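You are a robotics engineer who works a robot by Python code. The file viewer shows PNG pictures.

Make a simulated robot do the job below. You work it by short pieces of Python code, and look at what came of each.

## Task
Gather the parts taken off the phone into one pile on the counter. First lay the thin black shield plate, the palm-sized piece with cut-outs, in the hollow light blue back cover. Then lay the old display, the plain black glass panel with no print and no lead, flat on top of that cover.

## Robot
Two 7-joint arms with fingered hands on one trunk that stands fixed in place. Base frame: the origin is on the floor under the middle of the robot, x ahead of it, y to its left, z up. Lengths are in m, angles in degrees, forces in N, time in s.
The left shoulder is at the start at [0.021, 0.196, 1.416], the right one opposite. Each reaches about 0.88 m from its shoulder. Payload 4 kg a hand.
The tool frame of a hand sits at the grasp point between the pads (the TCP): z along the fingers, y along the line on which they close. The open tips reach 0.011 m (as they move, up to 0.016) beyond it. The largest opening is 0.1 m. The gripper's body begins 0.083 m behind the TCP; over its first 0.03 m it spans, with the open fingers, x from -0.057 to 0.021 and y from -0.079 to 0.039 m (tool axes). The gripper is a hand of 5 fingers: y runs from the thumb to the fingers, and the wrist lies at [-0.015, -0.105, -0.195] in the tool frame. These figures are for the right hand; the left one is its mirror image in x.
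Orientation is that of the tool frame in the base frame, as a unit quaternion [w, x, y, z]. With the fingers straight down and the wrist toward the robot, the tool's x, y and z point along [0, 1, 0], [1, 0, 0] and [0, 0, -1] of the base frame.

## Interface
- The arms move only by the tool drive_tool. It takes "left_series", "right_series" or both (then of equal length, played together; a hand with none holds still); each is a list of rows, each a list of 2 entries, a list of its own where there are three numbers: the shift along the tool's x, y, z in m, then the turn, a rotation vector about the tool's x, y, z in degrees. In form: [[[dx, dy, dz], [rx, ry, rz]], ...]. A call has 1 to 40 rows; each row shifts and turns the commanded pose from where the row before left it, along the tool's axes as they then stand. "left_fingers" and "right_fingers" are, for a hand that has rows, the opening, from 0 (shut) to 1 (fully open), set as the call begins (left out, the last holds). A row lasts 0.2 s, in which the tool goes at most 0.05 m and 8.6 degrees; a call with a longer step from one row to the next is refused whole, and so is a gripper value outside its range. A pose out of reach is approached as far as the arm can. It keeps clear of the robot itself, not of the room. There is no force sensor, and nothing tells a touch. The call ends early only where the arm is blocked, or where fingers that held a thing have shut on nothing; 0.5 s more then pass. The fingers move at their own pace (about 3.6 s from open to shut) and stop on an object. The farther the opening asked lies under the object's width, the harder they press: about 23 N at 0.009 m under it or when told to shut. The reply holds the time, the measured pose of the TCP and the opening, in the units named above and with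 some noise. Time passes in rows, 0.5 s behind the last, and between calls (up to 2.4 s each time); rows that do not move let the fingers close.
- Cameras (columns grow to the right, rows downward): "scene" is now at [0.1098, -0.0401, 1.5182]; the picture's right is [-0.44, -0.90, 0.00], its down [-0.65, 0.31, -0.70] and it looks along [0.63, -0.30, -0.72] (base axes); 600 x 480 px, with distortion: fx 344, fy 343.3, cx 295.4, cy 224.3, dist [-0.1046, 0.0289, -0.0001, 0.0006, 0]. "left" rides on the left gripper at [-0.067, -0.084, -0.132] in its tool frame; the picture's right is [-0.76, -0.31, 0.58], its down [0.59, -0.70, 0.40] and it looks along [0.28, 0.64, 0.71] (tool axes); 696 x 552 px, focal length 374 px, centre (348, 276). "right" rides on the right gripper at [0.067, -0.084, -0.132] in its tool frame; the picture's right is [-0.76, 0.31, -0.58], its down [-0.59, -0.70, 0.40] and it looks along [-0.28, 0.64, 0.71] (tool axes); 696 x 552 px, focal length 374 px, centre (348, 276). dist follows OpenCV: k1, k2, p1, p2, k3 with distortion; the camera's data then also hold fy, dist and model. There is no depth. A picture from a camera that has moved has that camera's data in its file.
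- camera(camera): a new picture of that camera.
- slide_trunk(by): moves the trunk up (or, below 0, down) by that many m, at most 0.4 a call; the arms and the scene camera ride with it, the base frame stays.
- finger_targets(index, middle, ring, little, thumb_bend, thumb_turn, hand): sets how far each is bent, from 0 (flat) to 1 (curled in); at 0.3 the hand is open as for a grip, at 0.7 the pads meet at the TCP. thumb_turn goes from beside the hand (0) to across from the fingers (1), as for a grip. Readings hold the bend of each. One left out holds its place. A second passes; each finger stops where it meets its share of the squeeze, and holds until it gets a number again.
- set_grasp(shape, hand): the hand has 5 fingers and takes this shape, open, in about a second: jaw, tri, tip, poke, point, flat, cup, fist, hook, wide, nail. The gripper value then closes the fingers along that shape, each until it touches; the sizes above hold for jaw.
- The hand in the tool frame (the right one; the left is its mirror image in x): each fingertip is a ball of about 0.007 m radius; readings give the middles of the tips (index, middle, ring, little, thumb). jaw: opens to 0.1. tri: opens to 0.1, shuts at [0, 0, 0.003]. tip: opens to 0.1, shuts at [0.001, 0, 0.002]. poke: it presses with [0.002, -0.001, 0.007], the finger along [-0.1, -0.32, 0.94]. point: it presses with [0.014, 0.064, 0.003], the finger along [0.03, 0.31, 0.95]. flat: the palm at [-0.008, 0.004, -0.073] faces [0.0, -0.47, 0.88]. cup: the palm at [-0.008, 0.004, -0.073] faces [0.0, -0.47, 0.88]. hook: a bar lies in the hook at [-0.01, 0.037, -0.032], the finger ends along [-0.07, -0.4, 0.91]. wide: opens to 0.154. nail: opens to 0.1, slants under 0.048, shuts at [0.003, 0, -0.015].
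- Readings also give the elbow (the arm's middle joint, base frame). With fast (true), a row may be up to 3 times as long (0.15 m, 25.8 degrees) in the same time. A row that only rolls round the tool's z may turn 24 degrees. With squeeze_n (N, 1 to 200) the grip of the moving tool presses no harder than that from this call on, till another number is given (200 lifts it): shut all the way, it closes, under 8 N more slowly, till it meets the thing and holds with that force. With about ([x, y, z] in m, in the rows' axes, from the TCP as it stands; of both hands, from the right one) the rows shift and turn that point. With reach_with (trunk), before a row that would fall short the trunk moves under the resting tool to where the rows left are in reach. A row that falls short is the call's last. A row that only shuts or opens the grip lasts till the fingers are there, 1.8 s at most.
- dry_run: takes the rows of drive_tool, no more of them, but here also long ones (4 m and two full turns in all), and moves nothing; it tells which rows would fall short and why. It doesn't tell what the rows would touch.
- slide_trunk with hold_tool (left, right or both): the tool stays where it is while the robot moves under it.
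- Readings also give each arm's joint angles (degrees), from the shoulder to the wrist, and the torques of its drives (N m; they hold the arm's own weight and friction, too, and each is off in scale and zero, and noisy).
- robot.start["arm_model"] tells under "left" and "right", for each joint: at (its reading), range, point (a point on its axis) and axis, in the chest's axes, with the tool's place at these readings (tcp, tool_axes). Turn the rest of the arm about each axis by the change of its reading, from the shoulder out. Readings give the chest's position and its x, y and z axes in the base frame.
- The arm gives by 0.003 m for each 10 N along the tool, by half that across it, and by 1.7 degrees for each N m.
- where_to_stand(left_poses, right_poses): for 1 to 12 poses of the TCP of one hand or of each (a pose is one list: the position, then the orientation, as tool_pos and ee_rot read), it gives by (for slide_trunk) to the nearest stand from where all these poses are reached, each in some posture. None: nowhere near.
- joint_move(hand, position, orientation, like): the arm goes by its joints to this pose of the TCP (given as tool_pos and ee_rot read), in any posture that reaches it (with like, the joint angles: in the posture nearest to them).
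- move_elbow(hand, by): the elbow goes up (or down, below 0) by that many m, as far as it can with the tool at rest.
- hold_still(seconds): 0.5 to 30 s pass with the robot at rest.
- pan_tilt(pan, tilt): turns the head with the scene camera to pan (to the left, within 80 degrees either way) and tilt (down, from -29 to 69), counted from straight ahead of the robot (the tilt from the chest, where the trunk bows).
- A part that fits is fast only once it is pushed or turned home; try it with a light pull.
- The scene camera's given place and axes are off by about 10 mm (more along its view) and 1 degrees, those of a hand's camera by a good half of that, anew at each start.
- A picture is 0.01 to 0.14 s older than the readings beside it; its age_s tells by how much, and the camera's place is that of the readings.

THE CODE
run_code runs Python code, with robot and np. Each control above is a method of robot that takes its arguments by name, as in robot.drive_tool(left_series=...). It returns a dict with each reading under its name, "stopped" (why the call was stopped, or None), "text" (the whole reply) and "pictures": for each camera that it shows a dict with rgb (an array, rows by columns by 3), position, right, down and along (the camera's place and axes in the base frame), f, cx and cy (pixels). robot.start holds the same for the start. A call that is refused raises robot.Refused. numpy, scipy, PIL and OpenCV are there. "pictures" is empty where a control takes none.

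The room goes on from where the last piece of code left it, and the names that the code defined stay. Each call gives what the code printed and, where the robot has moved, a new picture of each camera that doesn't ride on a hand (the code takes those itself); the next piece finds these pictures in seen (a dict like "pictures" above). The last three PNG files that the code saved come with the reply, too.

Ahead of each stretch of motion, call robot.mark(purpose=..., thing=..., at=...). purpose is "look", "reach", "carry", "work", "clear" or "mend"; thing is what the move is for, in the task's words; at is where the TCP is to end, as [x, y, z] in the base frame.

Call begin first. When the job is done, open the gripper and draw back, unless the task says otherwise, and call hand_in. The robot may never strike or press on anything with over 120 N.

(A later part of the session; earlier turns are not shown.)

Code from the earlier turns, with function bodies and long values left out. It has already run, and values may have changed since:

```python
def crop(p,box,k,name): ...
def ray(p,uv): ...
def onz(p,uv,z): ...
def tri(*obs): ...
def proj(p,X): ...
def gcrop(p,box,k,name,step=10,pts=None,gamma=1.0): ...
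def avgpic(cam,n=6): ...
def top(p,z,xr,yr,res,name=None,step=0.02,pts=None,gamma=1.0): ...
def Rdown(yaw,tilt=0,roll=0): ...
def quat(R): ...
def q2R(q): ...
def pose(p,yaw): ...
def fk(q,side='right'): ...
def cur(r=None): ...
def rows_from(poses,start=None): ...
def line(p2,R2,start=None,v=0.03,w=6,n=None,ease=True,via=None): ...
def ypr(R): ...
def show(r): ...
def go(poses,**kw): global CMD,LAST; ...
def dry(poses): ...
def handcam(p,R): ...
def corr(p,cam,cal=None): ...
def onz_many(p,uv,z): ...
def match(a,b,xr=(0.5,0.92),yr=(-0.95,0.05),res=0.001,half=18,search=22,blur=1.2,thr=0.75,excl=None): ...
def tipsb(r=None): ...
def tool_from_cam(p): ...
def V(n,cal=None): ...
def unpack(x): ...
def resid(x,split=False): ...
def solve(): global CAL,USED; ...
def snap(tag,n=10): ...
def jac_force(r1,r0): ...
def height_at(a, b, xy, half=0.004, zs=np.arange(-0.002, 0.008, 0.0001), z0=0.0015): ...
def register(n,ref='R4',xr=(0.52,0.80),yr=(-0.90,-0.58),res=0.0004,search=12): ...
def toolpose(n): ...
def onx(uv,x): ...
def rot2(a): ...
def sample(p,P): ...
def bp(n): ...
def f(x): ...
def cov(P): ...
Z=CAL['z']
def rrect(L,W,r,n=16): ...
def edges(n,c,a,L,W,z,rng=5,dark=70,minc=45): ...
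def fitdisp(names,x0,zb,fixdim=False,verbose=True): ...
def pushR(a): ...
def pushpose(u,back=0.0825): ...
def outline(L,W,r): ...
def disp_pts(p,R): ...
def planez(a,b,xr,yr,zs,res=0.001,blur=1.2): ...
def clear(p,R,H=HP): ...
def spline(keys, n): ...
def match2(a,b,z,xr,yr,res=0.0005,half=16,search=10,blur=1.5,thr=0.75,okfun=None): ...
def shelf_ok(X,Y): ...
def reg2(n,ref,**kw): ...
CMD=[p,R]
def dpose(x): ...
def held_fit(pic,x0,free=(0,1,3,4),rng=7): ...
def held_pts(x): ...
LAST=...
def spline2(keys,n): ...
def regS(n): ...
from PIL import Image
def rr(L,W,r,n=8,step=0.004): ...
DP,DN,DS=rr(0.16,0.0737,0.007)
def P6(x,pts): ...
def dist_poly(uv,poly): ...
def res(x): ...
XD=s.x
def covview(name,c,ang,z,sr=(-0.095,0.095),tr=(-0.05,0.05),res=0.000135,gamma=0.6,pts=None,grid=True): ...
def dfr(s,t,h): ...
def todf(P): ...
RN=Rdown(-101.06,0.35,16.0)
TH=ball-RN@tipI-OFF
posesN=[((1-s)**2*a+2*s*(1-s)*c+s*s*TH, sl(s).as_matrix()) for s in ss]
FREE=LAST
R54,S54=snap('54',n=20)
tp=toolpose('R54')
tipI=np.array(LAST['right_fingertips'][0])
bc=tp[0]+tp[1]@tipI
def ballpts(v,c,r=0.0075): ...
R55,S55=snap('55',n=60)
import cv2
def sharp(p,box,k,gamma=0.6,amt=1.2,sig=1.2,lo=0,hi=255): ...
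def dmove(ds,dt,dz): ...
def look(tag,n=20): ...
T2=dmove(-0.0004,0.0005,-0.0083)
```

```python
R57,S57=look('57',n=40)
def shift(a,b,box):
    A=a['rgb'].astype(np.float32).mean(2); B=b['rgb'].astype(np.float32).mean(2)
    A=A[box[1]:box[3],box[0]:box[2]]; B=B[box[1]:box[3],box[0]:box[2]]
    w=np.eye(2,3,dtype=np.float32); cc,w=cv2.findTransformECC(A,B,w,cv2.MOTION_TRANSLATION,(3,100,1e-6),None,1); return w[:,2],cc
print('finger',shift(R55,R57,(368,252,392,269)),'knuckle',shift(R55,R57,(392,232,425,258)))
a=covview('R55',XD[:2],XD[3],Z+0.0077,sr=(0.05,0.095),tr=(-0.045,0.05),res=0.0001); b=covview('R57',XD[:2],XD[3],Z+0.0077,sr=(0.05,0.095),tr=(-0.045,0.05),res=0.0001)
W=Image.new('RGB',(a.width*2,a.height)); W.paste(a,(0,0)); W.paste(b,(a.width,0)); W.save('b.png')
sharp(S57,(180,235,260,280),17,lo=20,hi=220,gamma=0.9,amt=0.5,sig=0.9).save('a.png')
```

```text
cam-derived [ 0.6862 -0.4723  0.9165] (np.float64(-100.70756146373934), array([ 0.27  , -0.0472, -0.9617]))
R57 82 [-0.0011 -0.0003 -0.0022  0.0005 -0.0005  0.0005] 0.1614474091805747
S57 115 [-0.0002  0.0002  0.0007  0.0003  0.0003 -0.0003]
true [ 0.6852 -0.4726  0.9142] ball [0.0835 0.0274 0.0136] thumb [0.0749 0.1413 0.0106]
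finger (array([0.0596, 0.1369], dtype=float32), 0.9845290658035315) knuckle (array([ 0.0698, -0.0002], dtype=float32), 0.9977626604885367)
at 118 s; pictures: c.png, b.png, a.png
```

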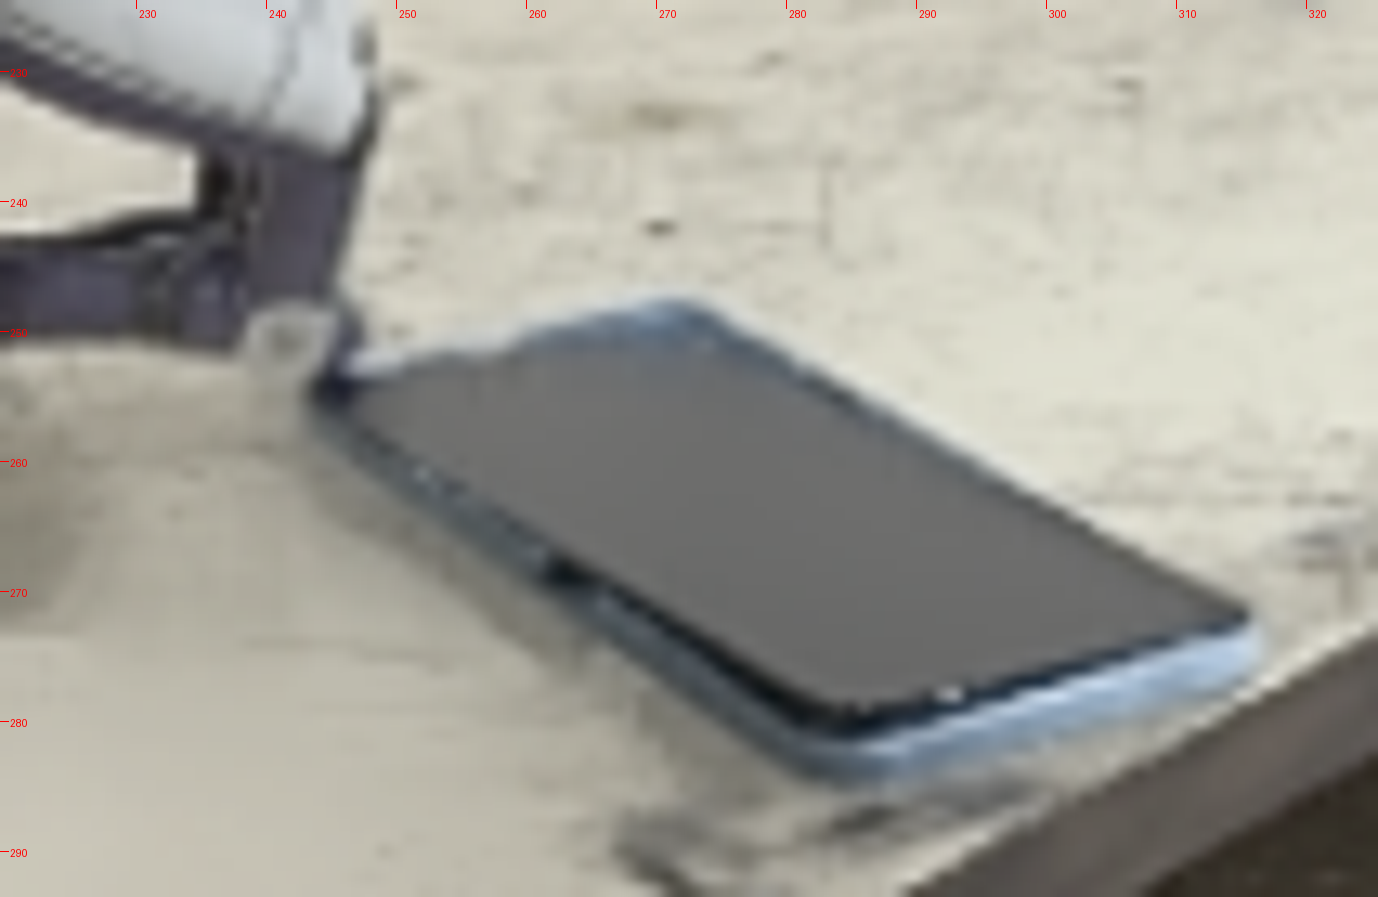

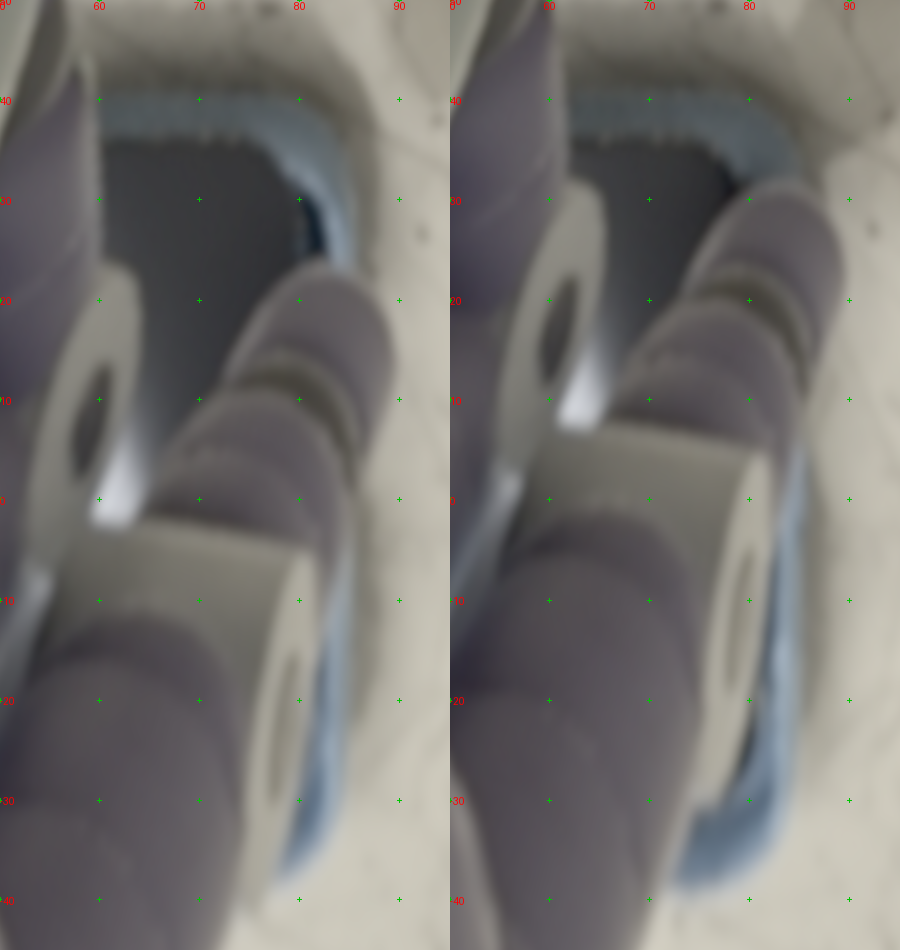

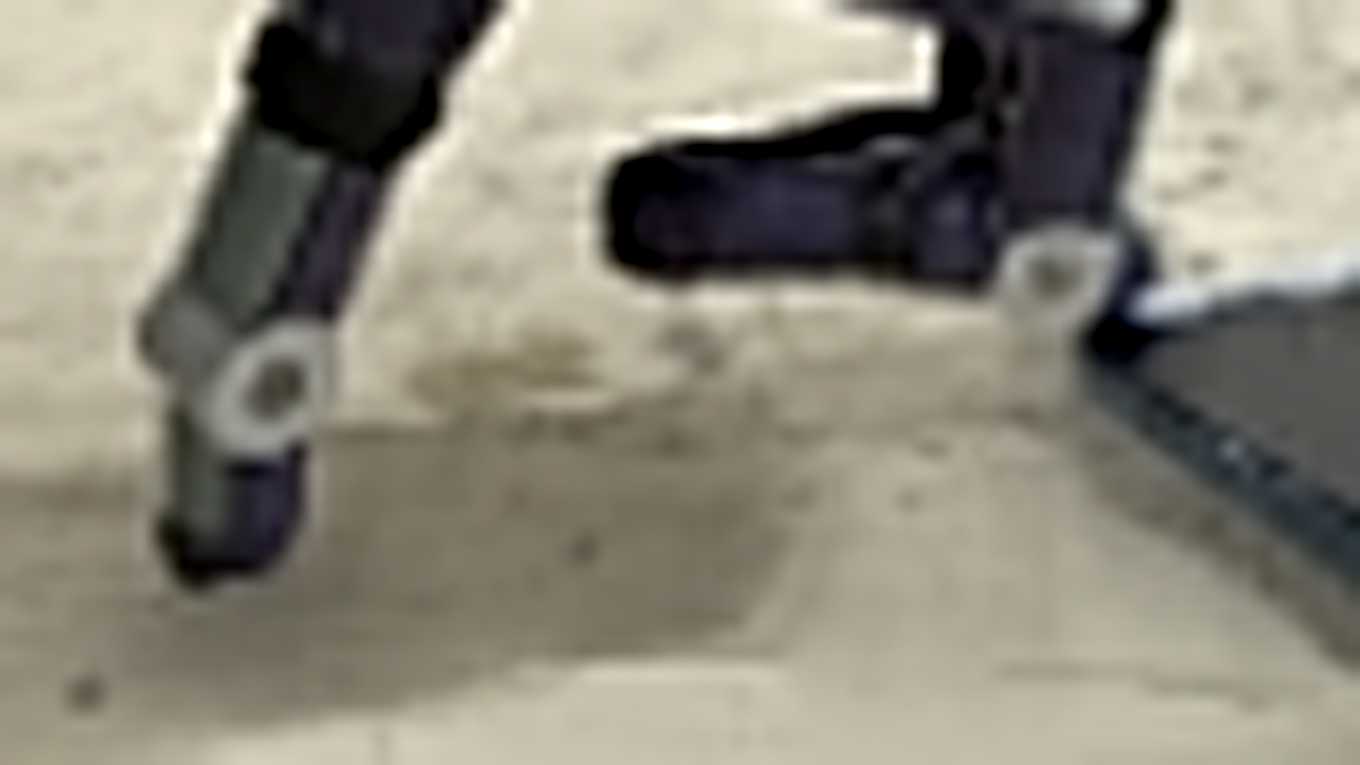

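```python
T3=dmove(-0.0045,0.0035,-0.0004)
robot.mark(purpose='mend',thing='old display',at=[float(v) for v in T3])
r=go(line(T3,RN,n=4))
jac_force(LAST,FREE)
R58,S58=look('58')
print('finger',shift(R55,R58,(368,252,392,269)),'knuckle',shift(R55,R58,(392,232,425,258)))
```

```text
t 119.2 stopped None pos [ 0.6834 -0.468   0.9145] yaw/z (np.float64(-100.84367626376716), array([ 0.2683, -0.0455, -0.9623])) gap 0.1003
 tips tool [ 0.0009  0.056  -0.0007] [-0.0004 -0.0586  0.0027]  base [ 0.6735 -0.5231  0.9151] [ 0.6948 -0.4105  0.9121]
 q [-44.6, 140.9, 39.8, 67.1, 85.1, -82.5, 125.9] tq [17.4, 5.73, 4.59, -3.72, -0.72, -0.27, 0.24] elbow [0.3245, -0.3951, 1.1474] bend [0.3, 0.92, 0.94, 0.96, 0.27, 0.98]
 chest [0.0602, 0.0005, 1.0161] [0.9797, 0.0, -0.2004]  cmd [ 0.6834 -0.4683  0.915 ]
Jz [ 0.603   0.1518  0.2046 -0.2171 -0.1196 -0.0002  0.0178] dtau [ 0.26 -0.93  0.07  0.46  0.15 -0.24 -0.03] F ext [ 1.479  -0.4254 -0.1714]
cam-derived [ 0.6821 -0.4687  0.9144] (np.float64(-100.79955697779815), array([ 0.2696, -0.0482, -0.9618]))
R58 99 [-0.0001  0.0007 -0.0001 -0.0007 -0.0019  0.002 ] 0.13450843590306438
S58 121 [-0.0002  0.0003  0.0006  0.0002  0.0001 -0.0004]
true [ 0.6824 -0.4682  0.9143] ball [0.0795 0.0305 0.0139] thumb [0.071  0.1448 0.0107]
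finger (array([-0.1268, -0.7656], dtype=float32), 0.6789383151350209) knuckle (array([ 0.0053, -0.2619], dtype=float32), 0.9828802104244481)
at 119 s; pictures: scene, a.png, b.png, c.png
```

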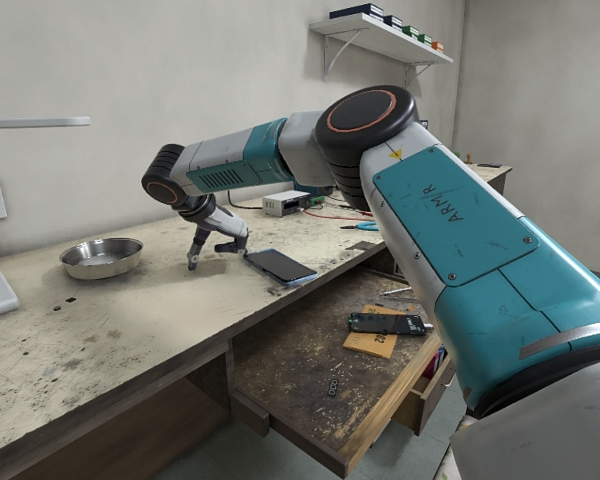

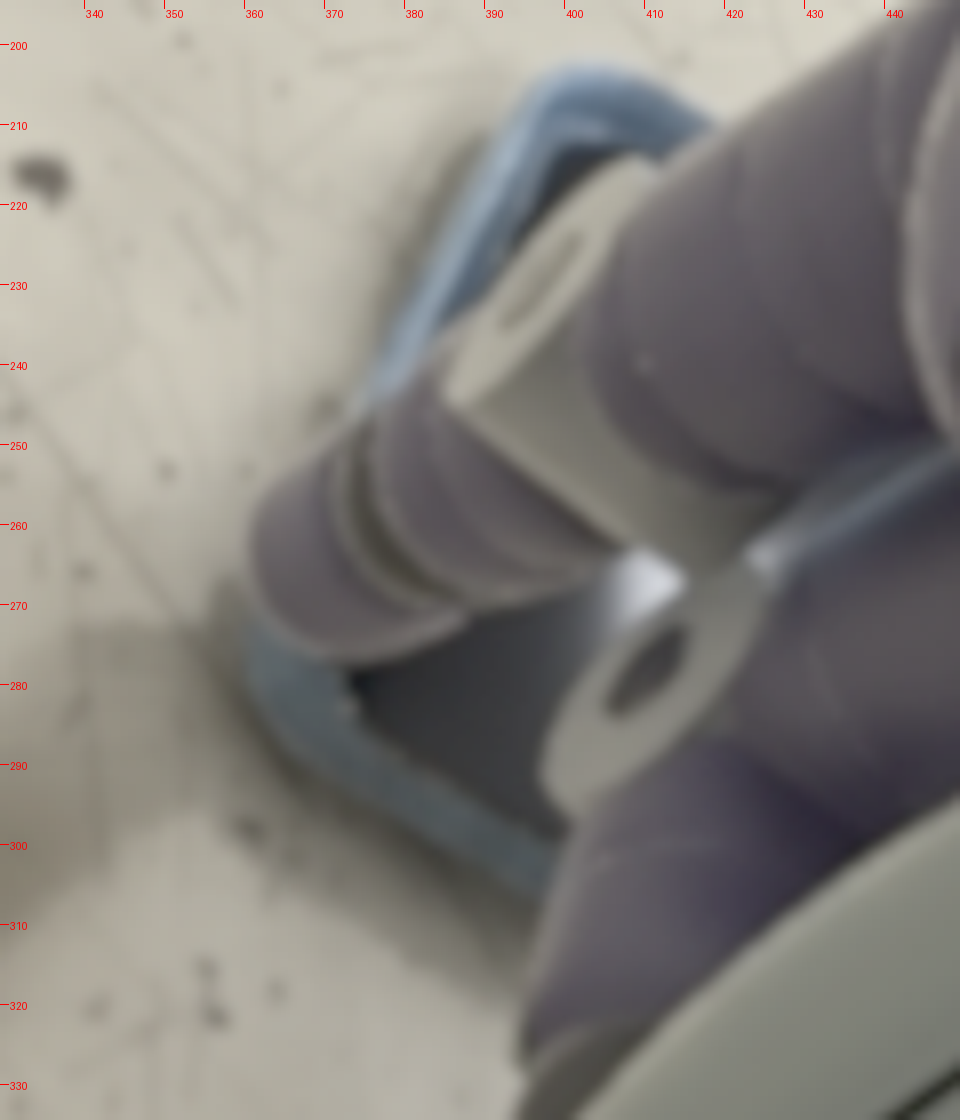

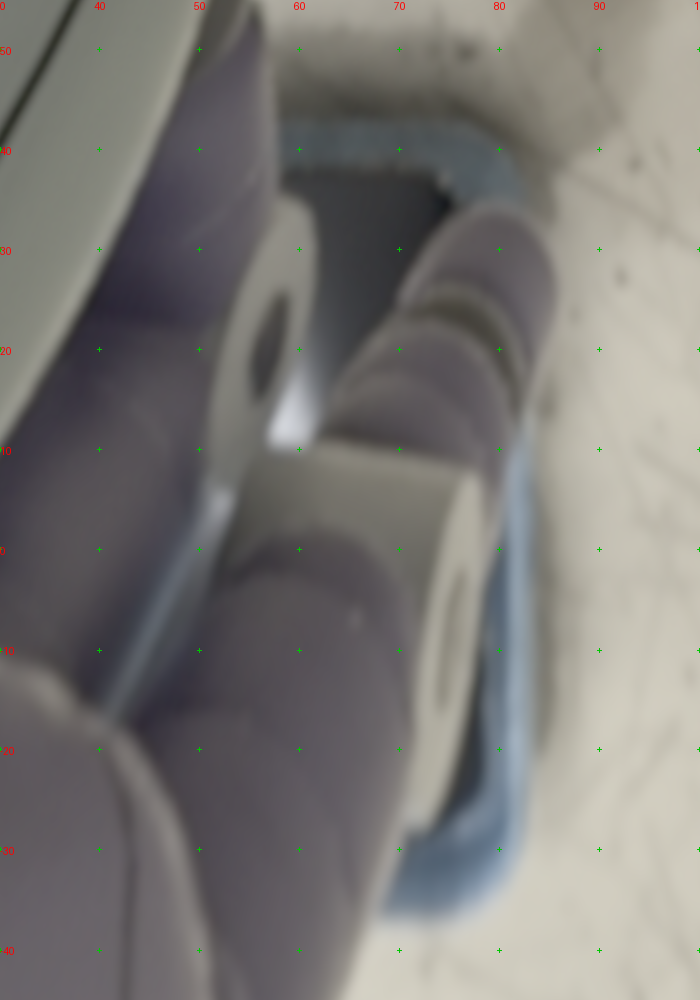

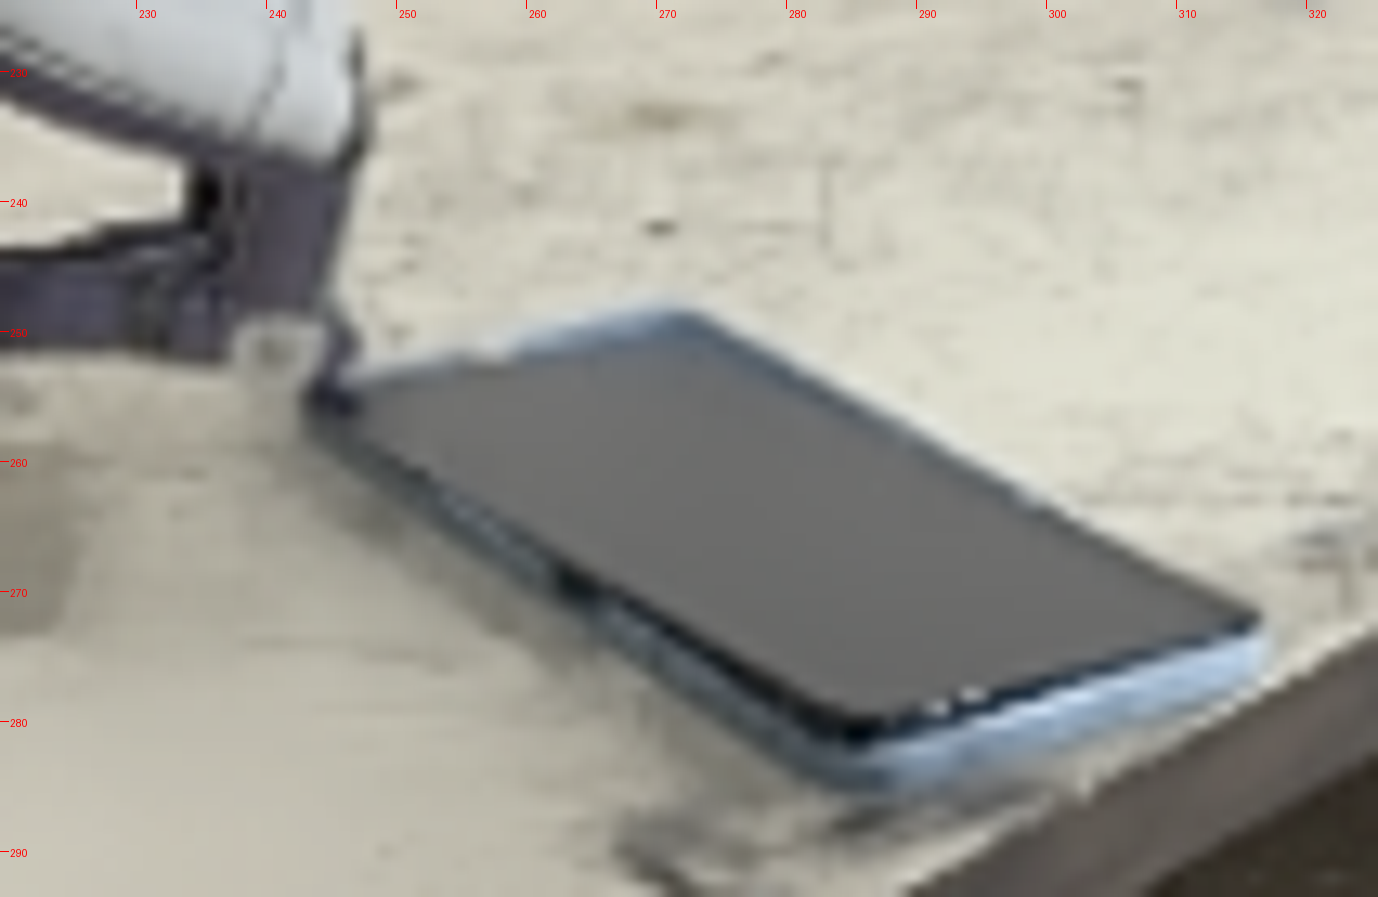

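```python
R59,S59=snap('59',n=60)
register('R59',ref='R2',xr=(0.52,0.85),yr=(-0.9,-0.6),res=0.0005); regS('S59')
ims=[sharp(p,b,10,lo=8,hi=110,gamma=0.65) for p,b in ((R55,(347,268,402,328)),(R57,(352,257,407,317)),(R59,(352,257,407,317)))]
W=Image.new('RGB',(550*3,600)); [W.paste(I,(550*i,0)) for i,I in enumerate(ims)]; W.save('a.png')
ims=[sharp(p,(236,243,322,290),15,lo=10,hi=220,gamma=0.75,amt=0.5,sig=0.9) for p in (S55,S59)]
W=Image.new('RGB',(ims[0].width,ims[0].height*2)); [W.paste(I,(0,ims[0].height*i)) for i,I in enumerate(ims)]; W.save('b.png')
ims=[covview(n,XD[:2],XD[3],Z+0.0077,sr=(0.05,0.095),tr=(-0.045,0.05),res=0.0001) for n in ('R55','R57','R59')]
W=Image.new('RGB',(ims[0].width*3,ims[0].height)); [W.paste(I,(ims[0].width*i,0)) for i,I in enumerate(ims)]; W.save('c.png')
```

```text
cam-derived [ 0.6821 -0.4687  0.9144] (np.float64(-100.79955697779815), array([ 0.2696, -0.0482, -0.9618]))
R59 99 [-0.0001  0.0007 -0.0001 -0.0007 -0.0019  0.002 ] 0.1329573052359173
S59 121 [-0.0002  0.0003  0.0006  0.0003  0.0001 -0.0004]
at 119 s; pictures: a.png, b.png, c.png
```

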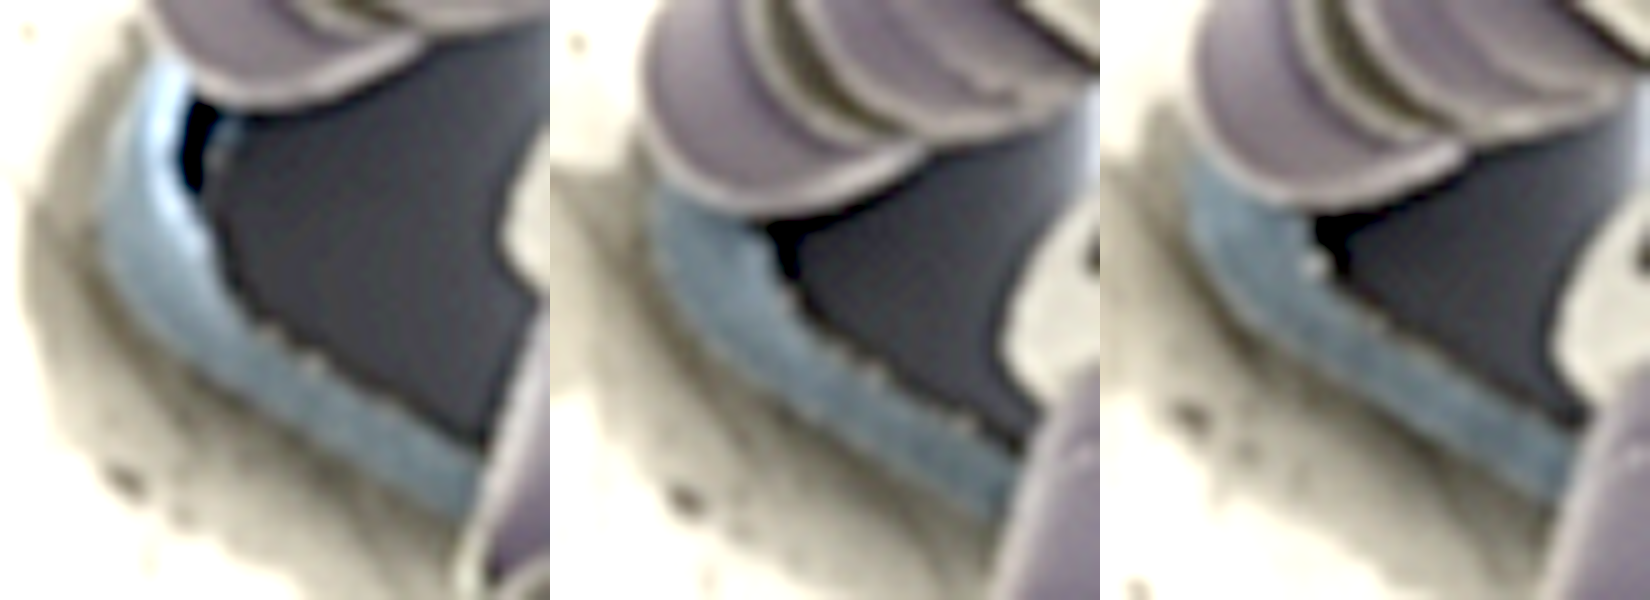

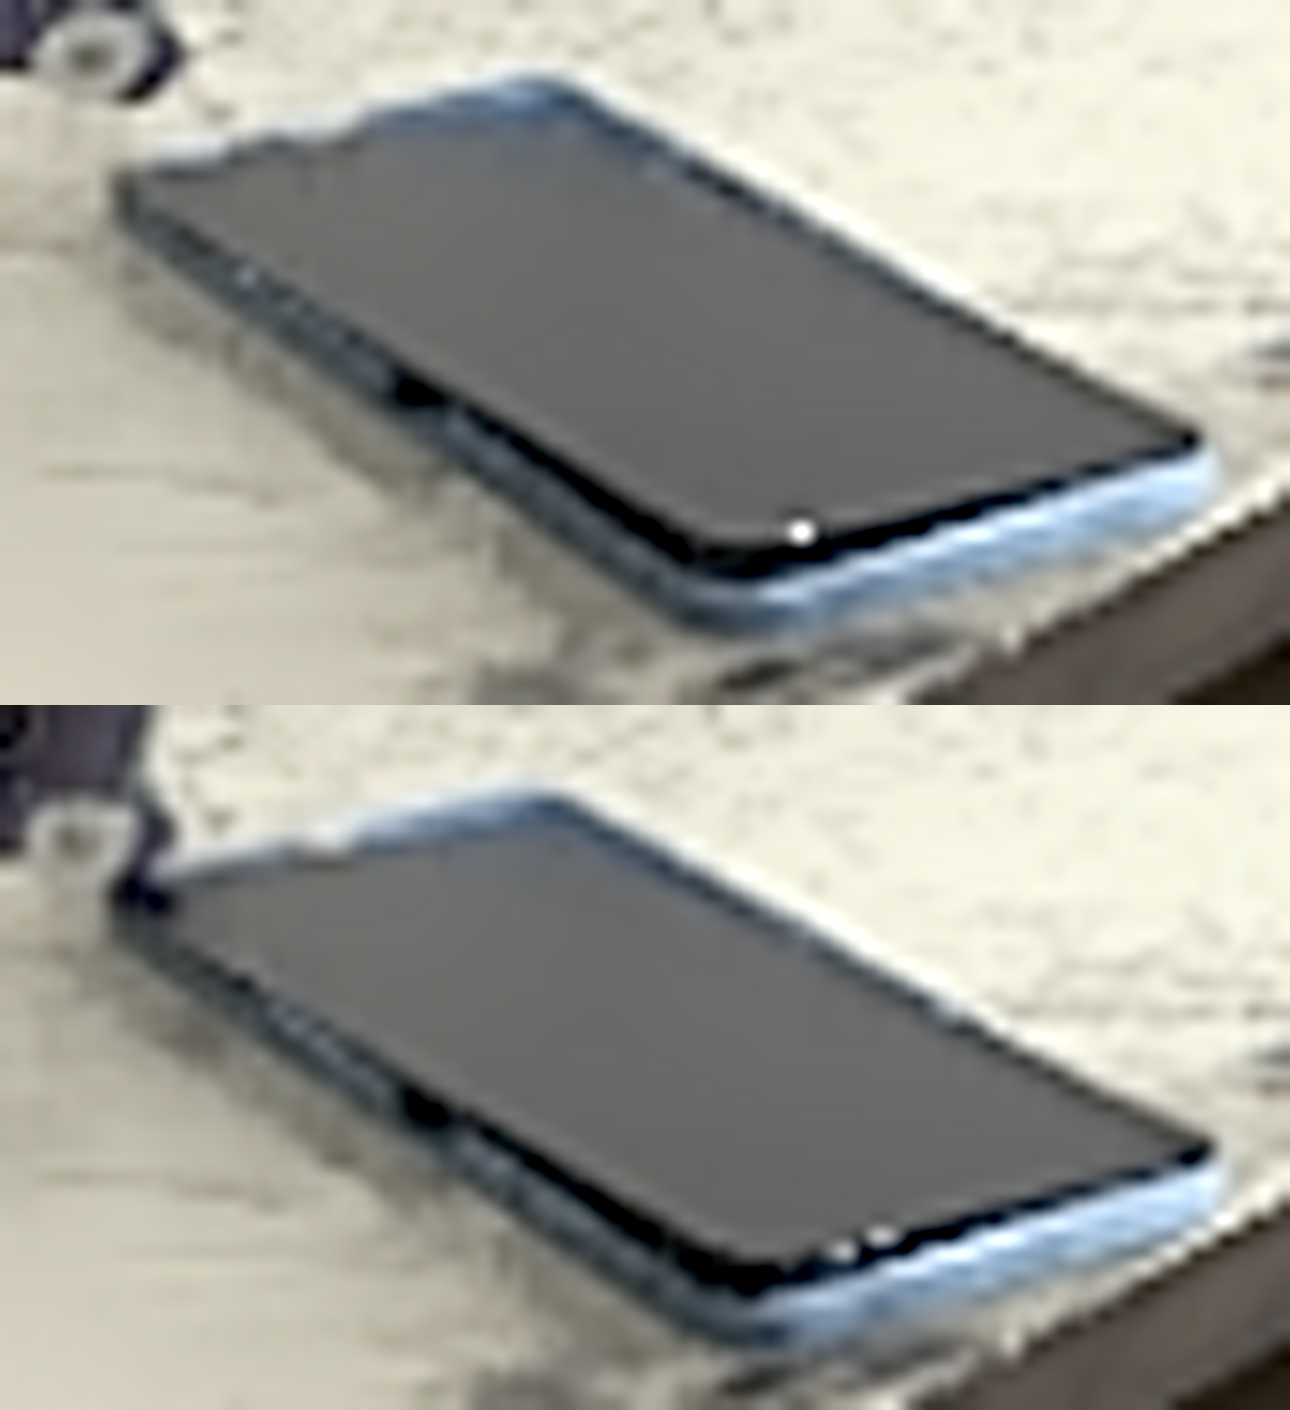

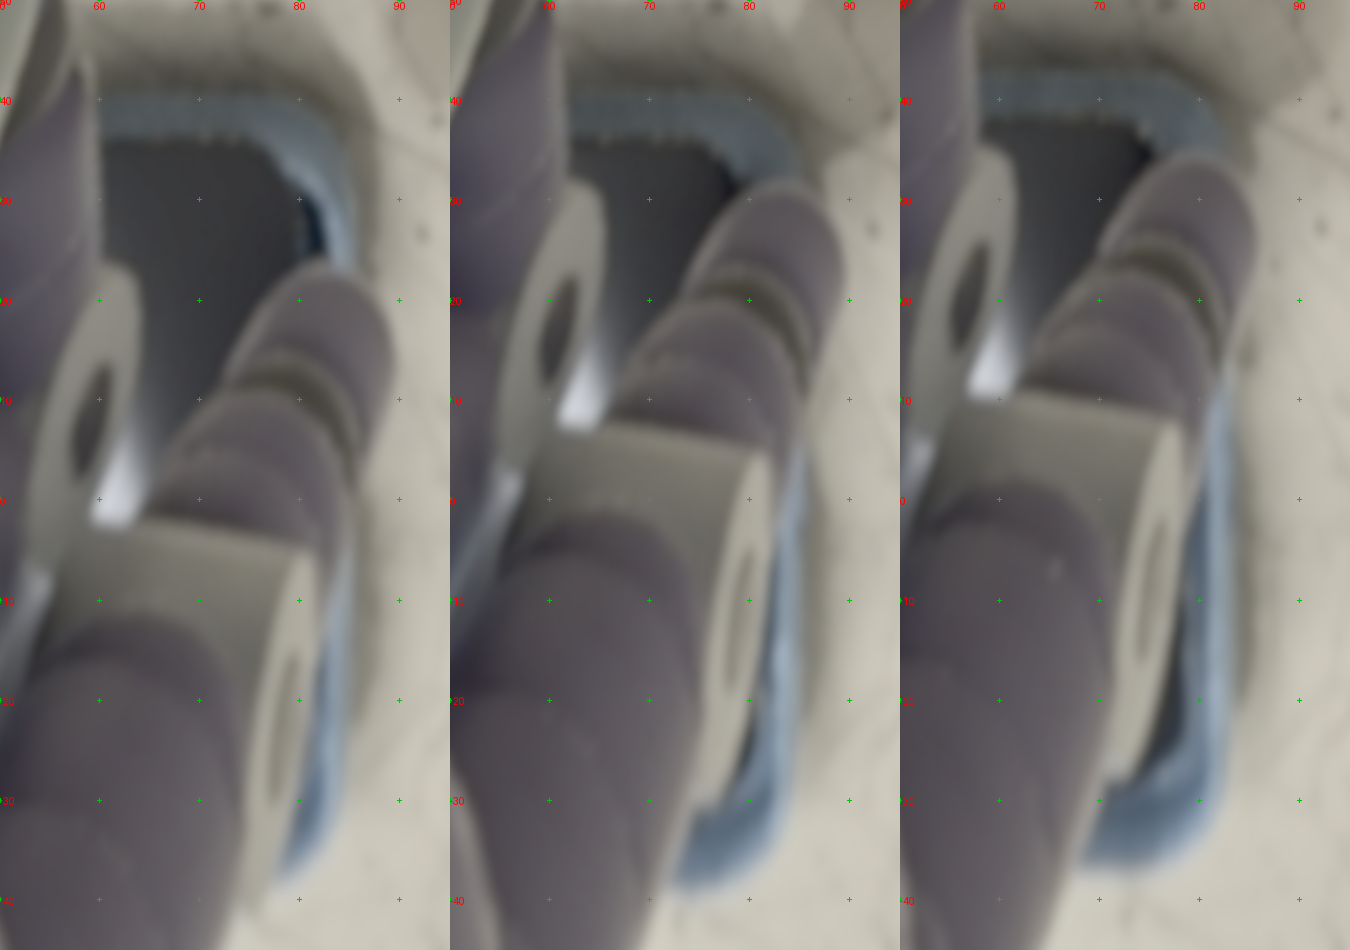

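```python
ps=[dmove(-0.0003,0,0.0005),dmove(-0.0016,0,0.0006),dmove(-0.0033,0.0002,0.0006),dmove(-0.0048,0.0006,0.0006),dmove(-0.0055,0.001,0.0006)]
robot.mark(purpose='mend',thing='old display',at=[float(v) for v in ps[-1]])
r=go([(p,RN) for p in ps])
jac_force(LAST,FREE)
R60,S60=look('60',n=40)
ims=[covview(n,XD[:2],XD[3],Z+0.0077,sr=(0.045,0.095),tr=(-0.045,0.05),res=0.0001) for n in ('R57','R59','R60')]
W=Image.new('RGB',(ims[0].width*3,ims[0].height)); [W.paste(I,(ims[0].width*i,0)) for i,I in enumerate(ims)]; W.save('b.png')
```

```text
t 120.4 stopped None pos [ 0.6786 -0.4665  0.9151] yaw/z (np.float64(-100.84367626376716), array([ 0.2683, -0.0455, -0.9623])) gap 0.1003
 tips tool [ 0.0009  0.056  -0.0007] [-0.0004 -0.0586  0.0027]  base [ 0.6687 -0.5216  0.9157] [ 0.69   -0.409   0.9127]
 q [-43.8, 140.3, 39.5, 68.9, 84.8, -82.9, 126.8] tq [17.26, 5.73, 4.47, -3.65, -0.8, -0.21, 0.25] elbow [0.3226, -0.3974, 1.152] bend [0.3, 0.92, 0.94, 0.96, 0.27, 0.98]
 chest [0.0602, 0.0005, 1.0161] [0.9797, 0.0, -0.2004]  cmd [ 0.6784 -0.466   0.9156]
Jz [ 0.5977  0.1542  0.2101 -0.215  -0.12   -0.0027  0.0178] dtau [ 0.12 -0.93 -0.05  0.53  0.07 -0.18 -0.02] F ext [ 1.024  -0.0733  0.1018]
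cam-derived [ 0.6776 -0.4649  0.9159] (np.float64(-100.7817632188914), array([ 0.2695, -0.047 , -0.9619]))
R60 99 [-0.0006 -0.0008 -0.0011 -0.0009 -0.0015  0.0019] 0.130801948052503
S60 121 [-0.0002  0.0003  0.0006  0.0001  0.0002 -0.0004]
true [ 0.6773 -0.4659  0.9149] ball [0.074  0.0315 0.0145] thumb [0.0655 0.1458 0.0113]
at 120 s; pictures: scene, a.png, c.png, b.png
```

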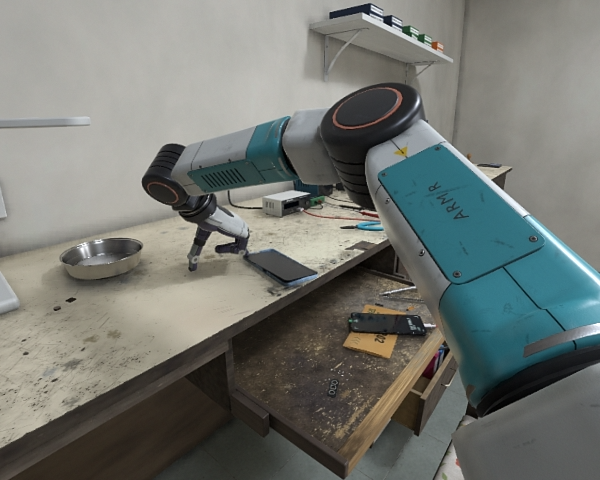

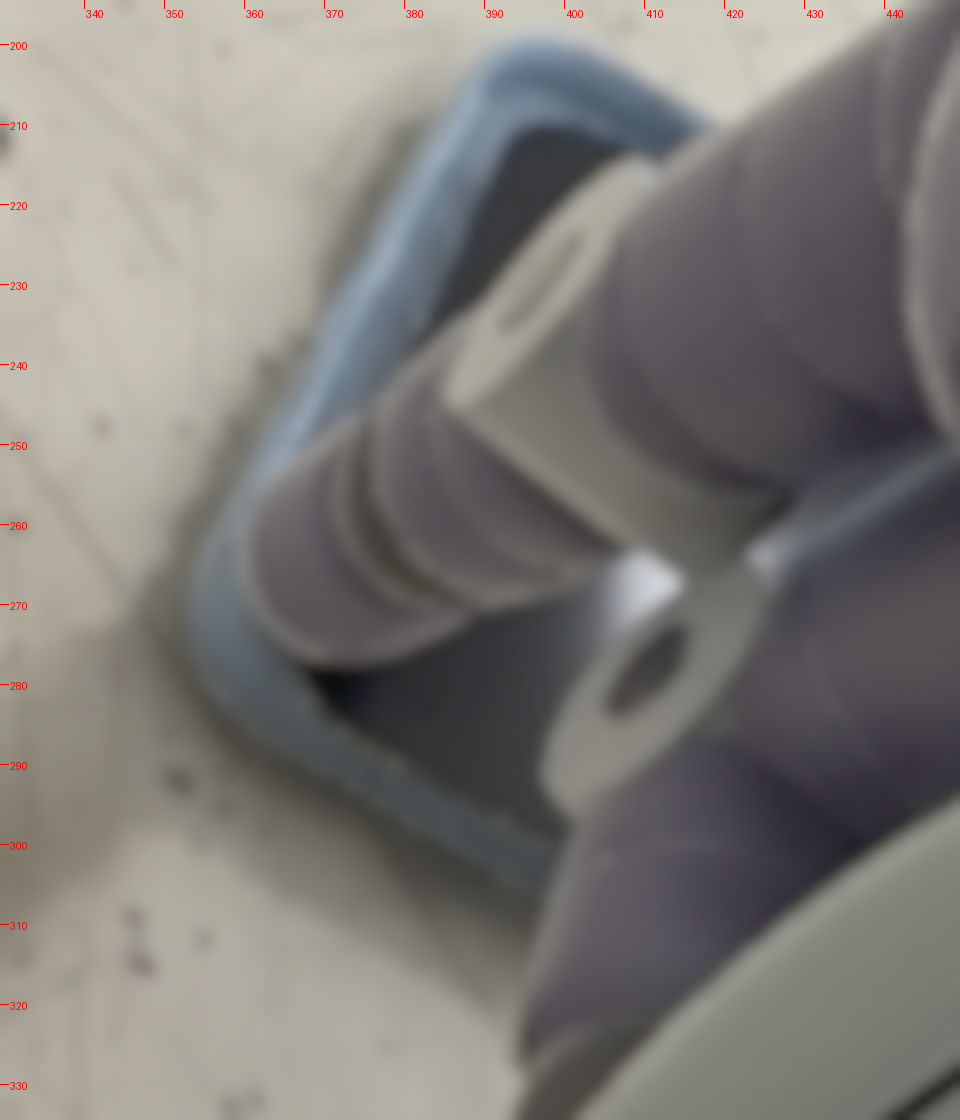

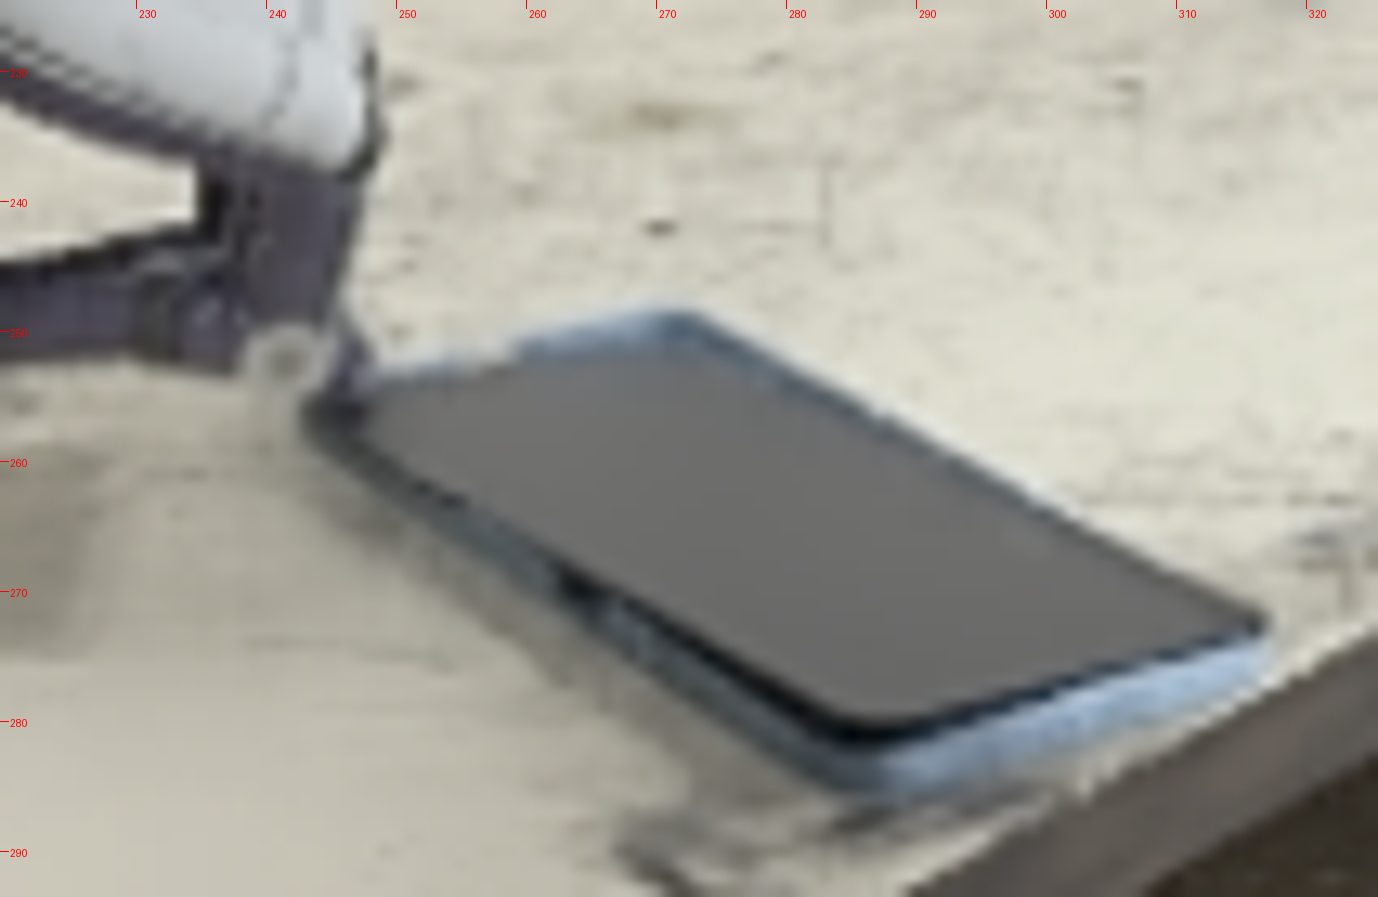

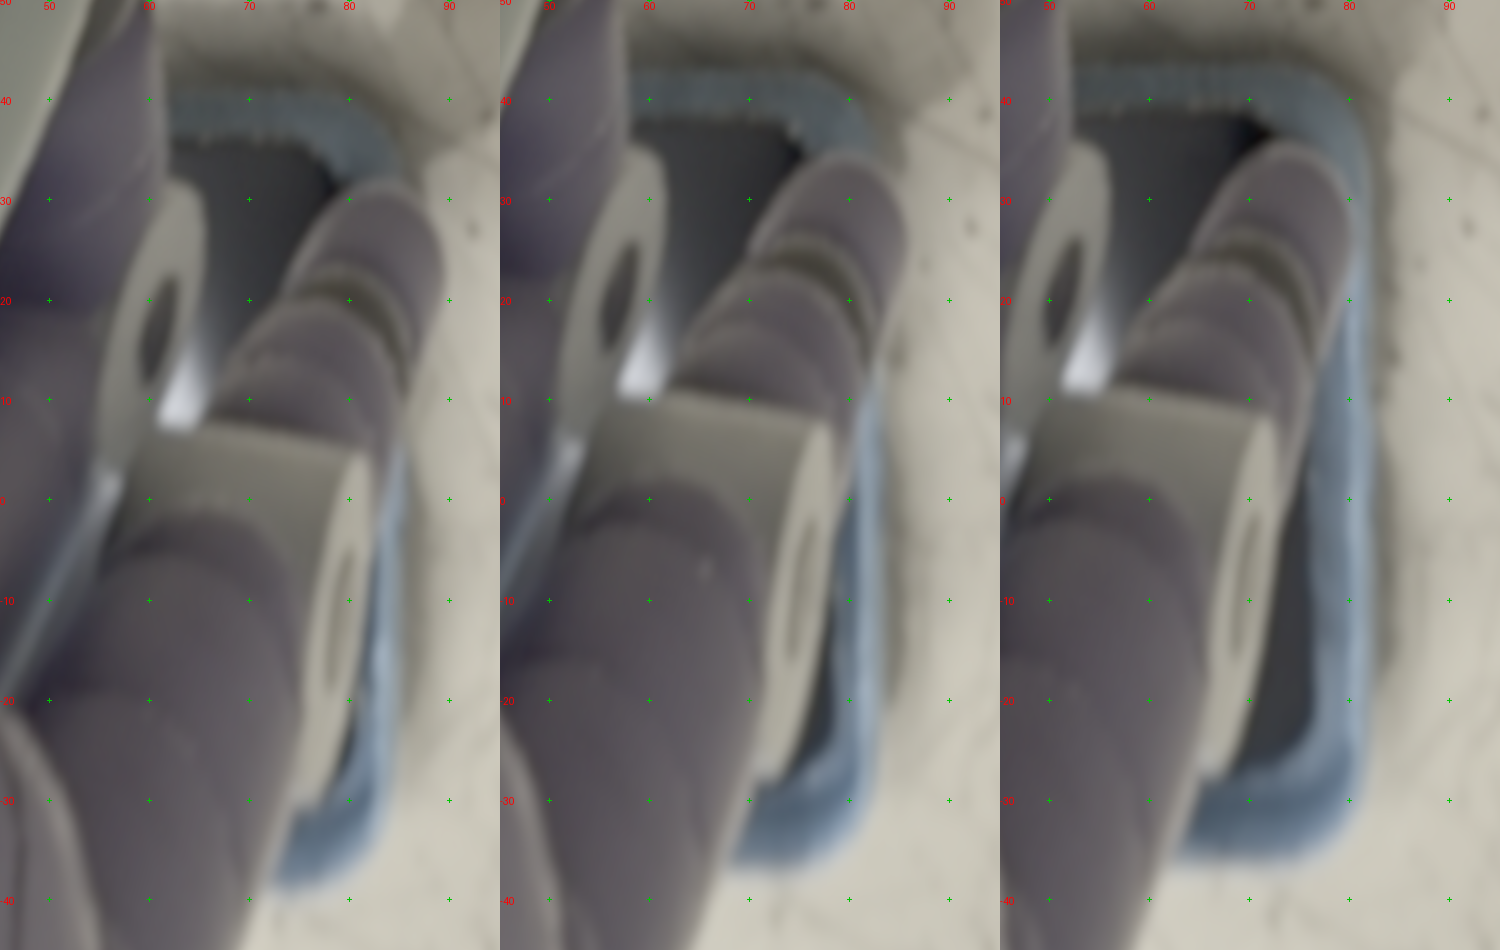

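```python
ps=[dmove(-0.0001,0.0001,-0.0007),dmove(-0.0006,0.001,-0.0008),dmove(-0.0013,0.0025,-0.0008),dmove(-0.002,0.004,-0.0008),dmove(-0.0025,0.005,-0.0008)]
robot.mark(purpose='mend',thing='old display',at=[float(v) for v in ps[-1]])
r=go([(p,RN) for p in ps])
jac_force(LAST,FREE)
R61,S61=look('61',n=40)
ims=[covview(n,XD[:2],XD[3],Z+0.0077,sr=(0.045,0.095),tr=(-0.045,0.055),res=0.0001) for n in ('R59','R60','R61')]
W=Image.new('RGB',(ims[0].width*3,ims[0].height)); [W.paste(I,(ims[0].width*i,0)) for i,I in enumerate(ims)]; W.save('b.png')
```

```text
t 121.8 stopped None pos [ 0.6767 -0.4618  0.915 ] yaw/z (np.float64(-100.72517188989387), array([ 0.2741, -0.0457, -0.9606])) gap 0.1003
 tips tool [ 0.0003  0.0565 -0.0008] [-0.0004 -0.0586  0.0027]  base [ 0.6662 -0.5173  0.9155] [ 0.688  -0.4043  0.9127]
 q [-43.5, 140.4, 39.5, 70.0, 84.8, -83.2, 127.7] tq [16.73, 6.42, 4.58, -3.49, -0.64, -0.21, 0.24] elbow [0.3223, -0.401, 1.1554] bend [0.31, 0.92, 0.94, 0.96, 0.27, 0.98]
 chest [0.0602, 0.0005, 1.0161] [0.9797, 0.0, -0.2004]  cmd [ 0.6772 -0.4605  0.9148]
Jz [ 0.5963  0.1521  0.2124 -0.2141 -0.1201 -0.0047  0.0178] dtau [-0.41 -0.24  0.06  0.69  0.23 -0.18 -0.03] F ext [ 1.2225 -0.7663  0.4439]
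cam-derived [ 0.6769 -0.4603  0.9154] (np.float64(-100.6126483111723), array([ 0.2702, -0.0474, -0.9616]))
R61 99 [-0.0013 -0.0005 -0.0009 -0.0004 -0.0015 -0.0013] 0.13304983834224077
S61 119 [-0.0003  0.0001  0.0007  0.0003  0.0002 -0.0003]
true [ 0.6757 -0.4608  0.9145] ball [0.0705 0.0355 0.0141] thumb [0.0626 0.1503 0.0109]
at 122 s; pictures: scene, a.png, c.png, b.png
```

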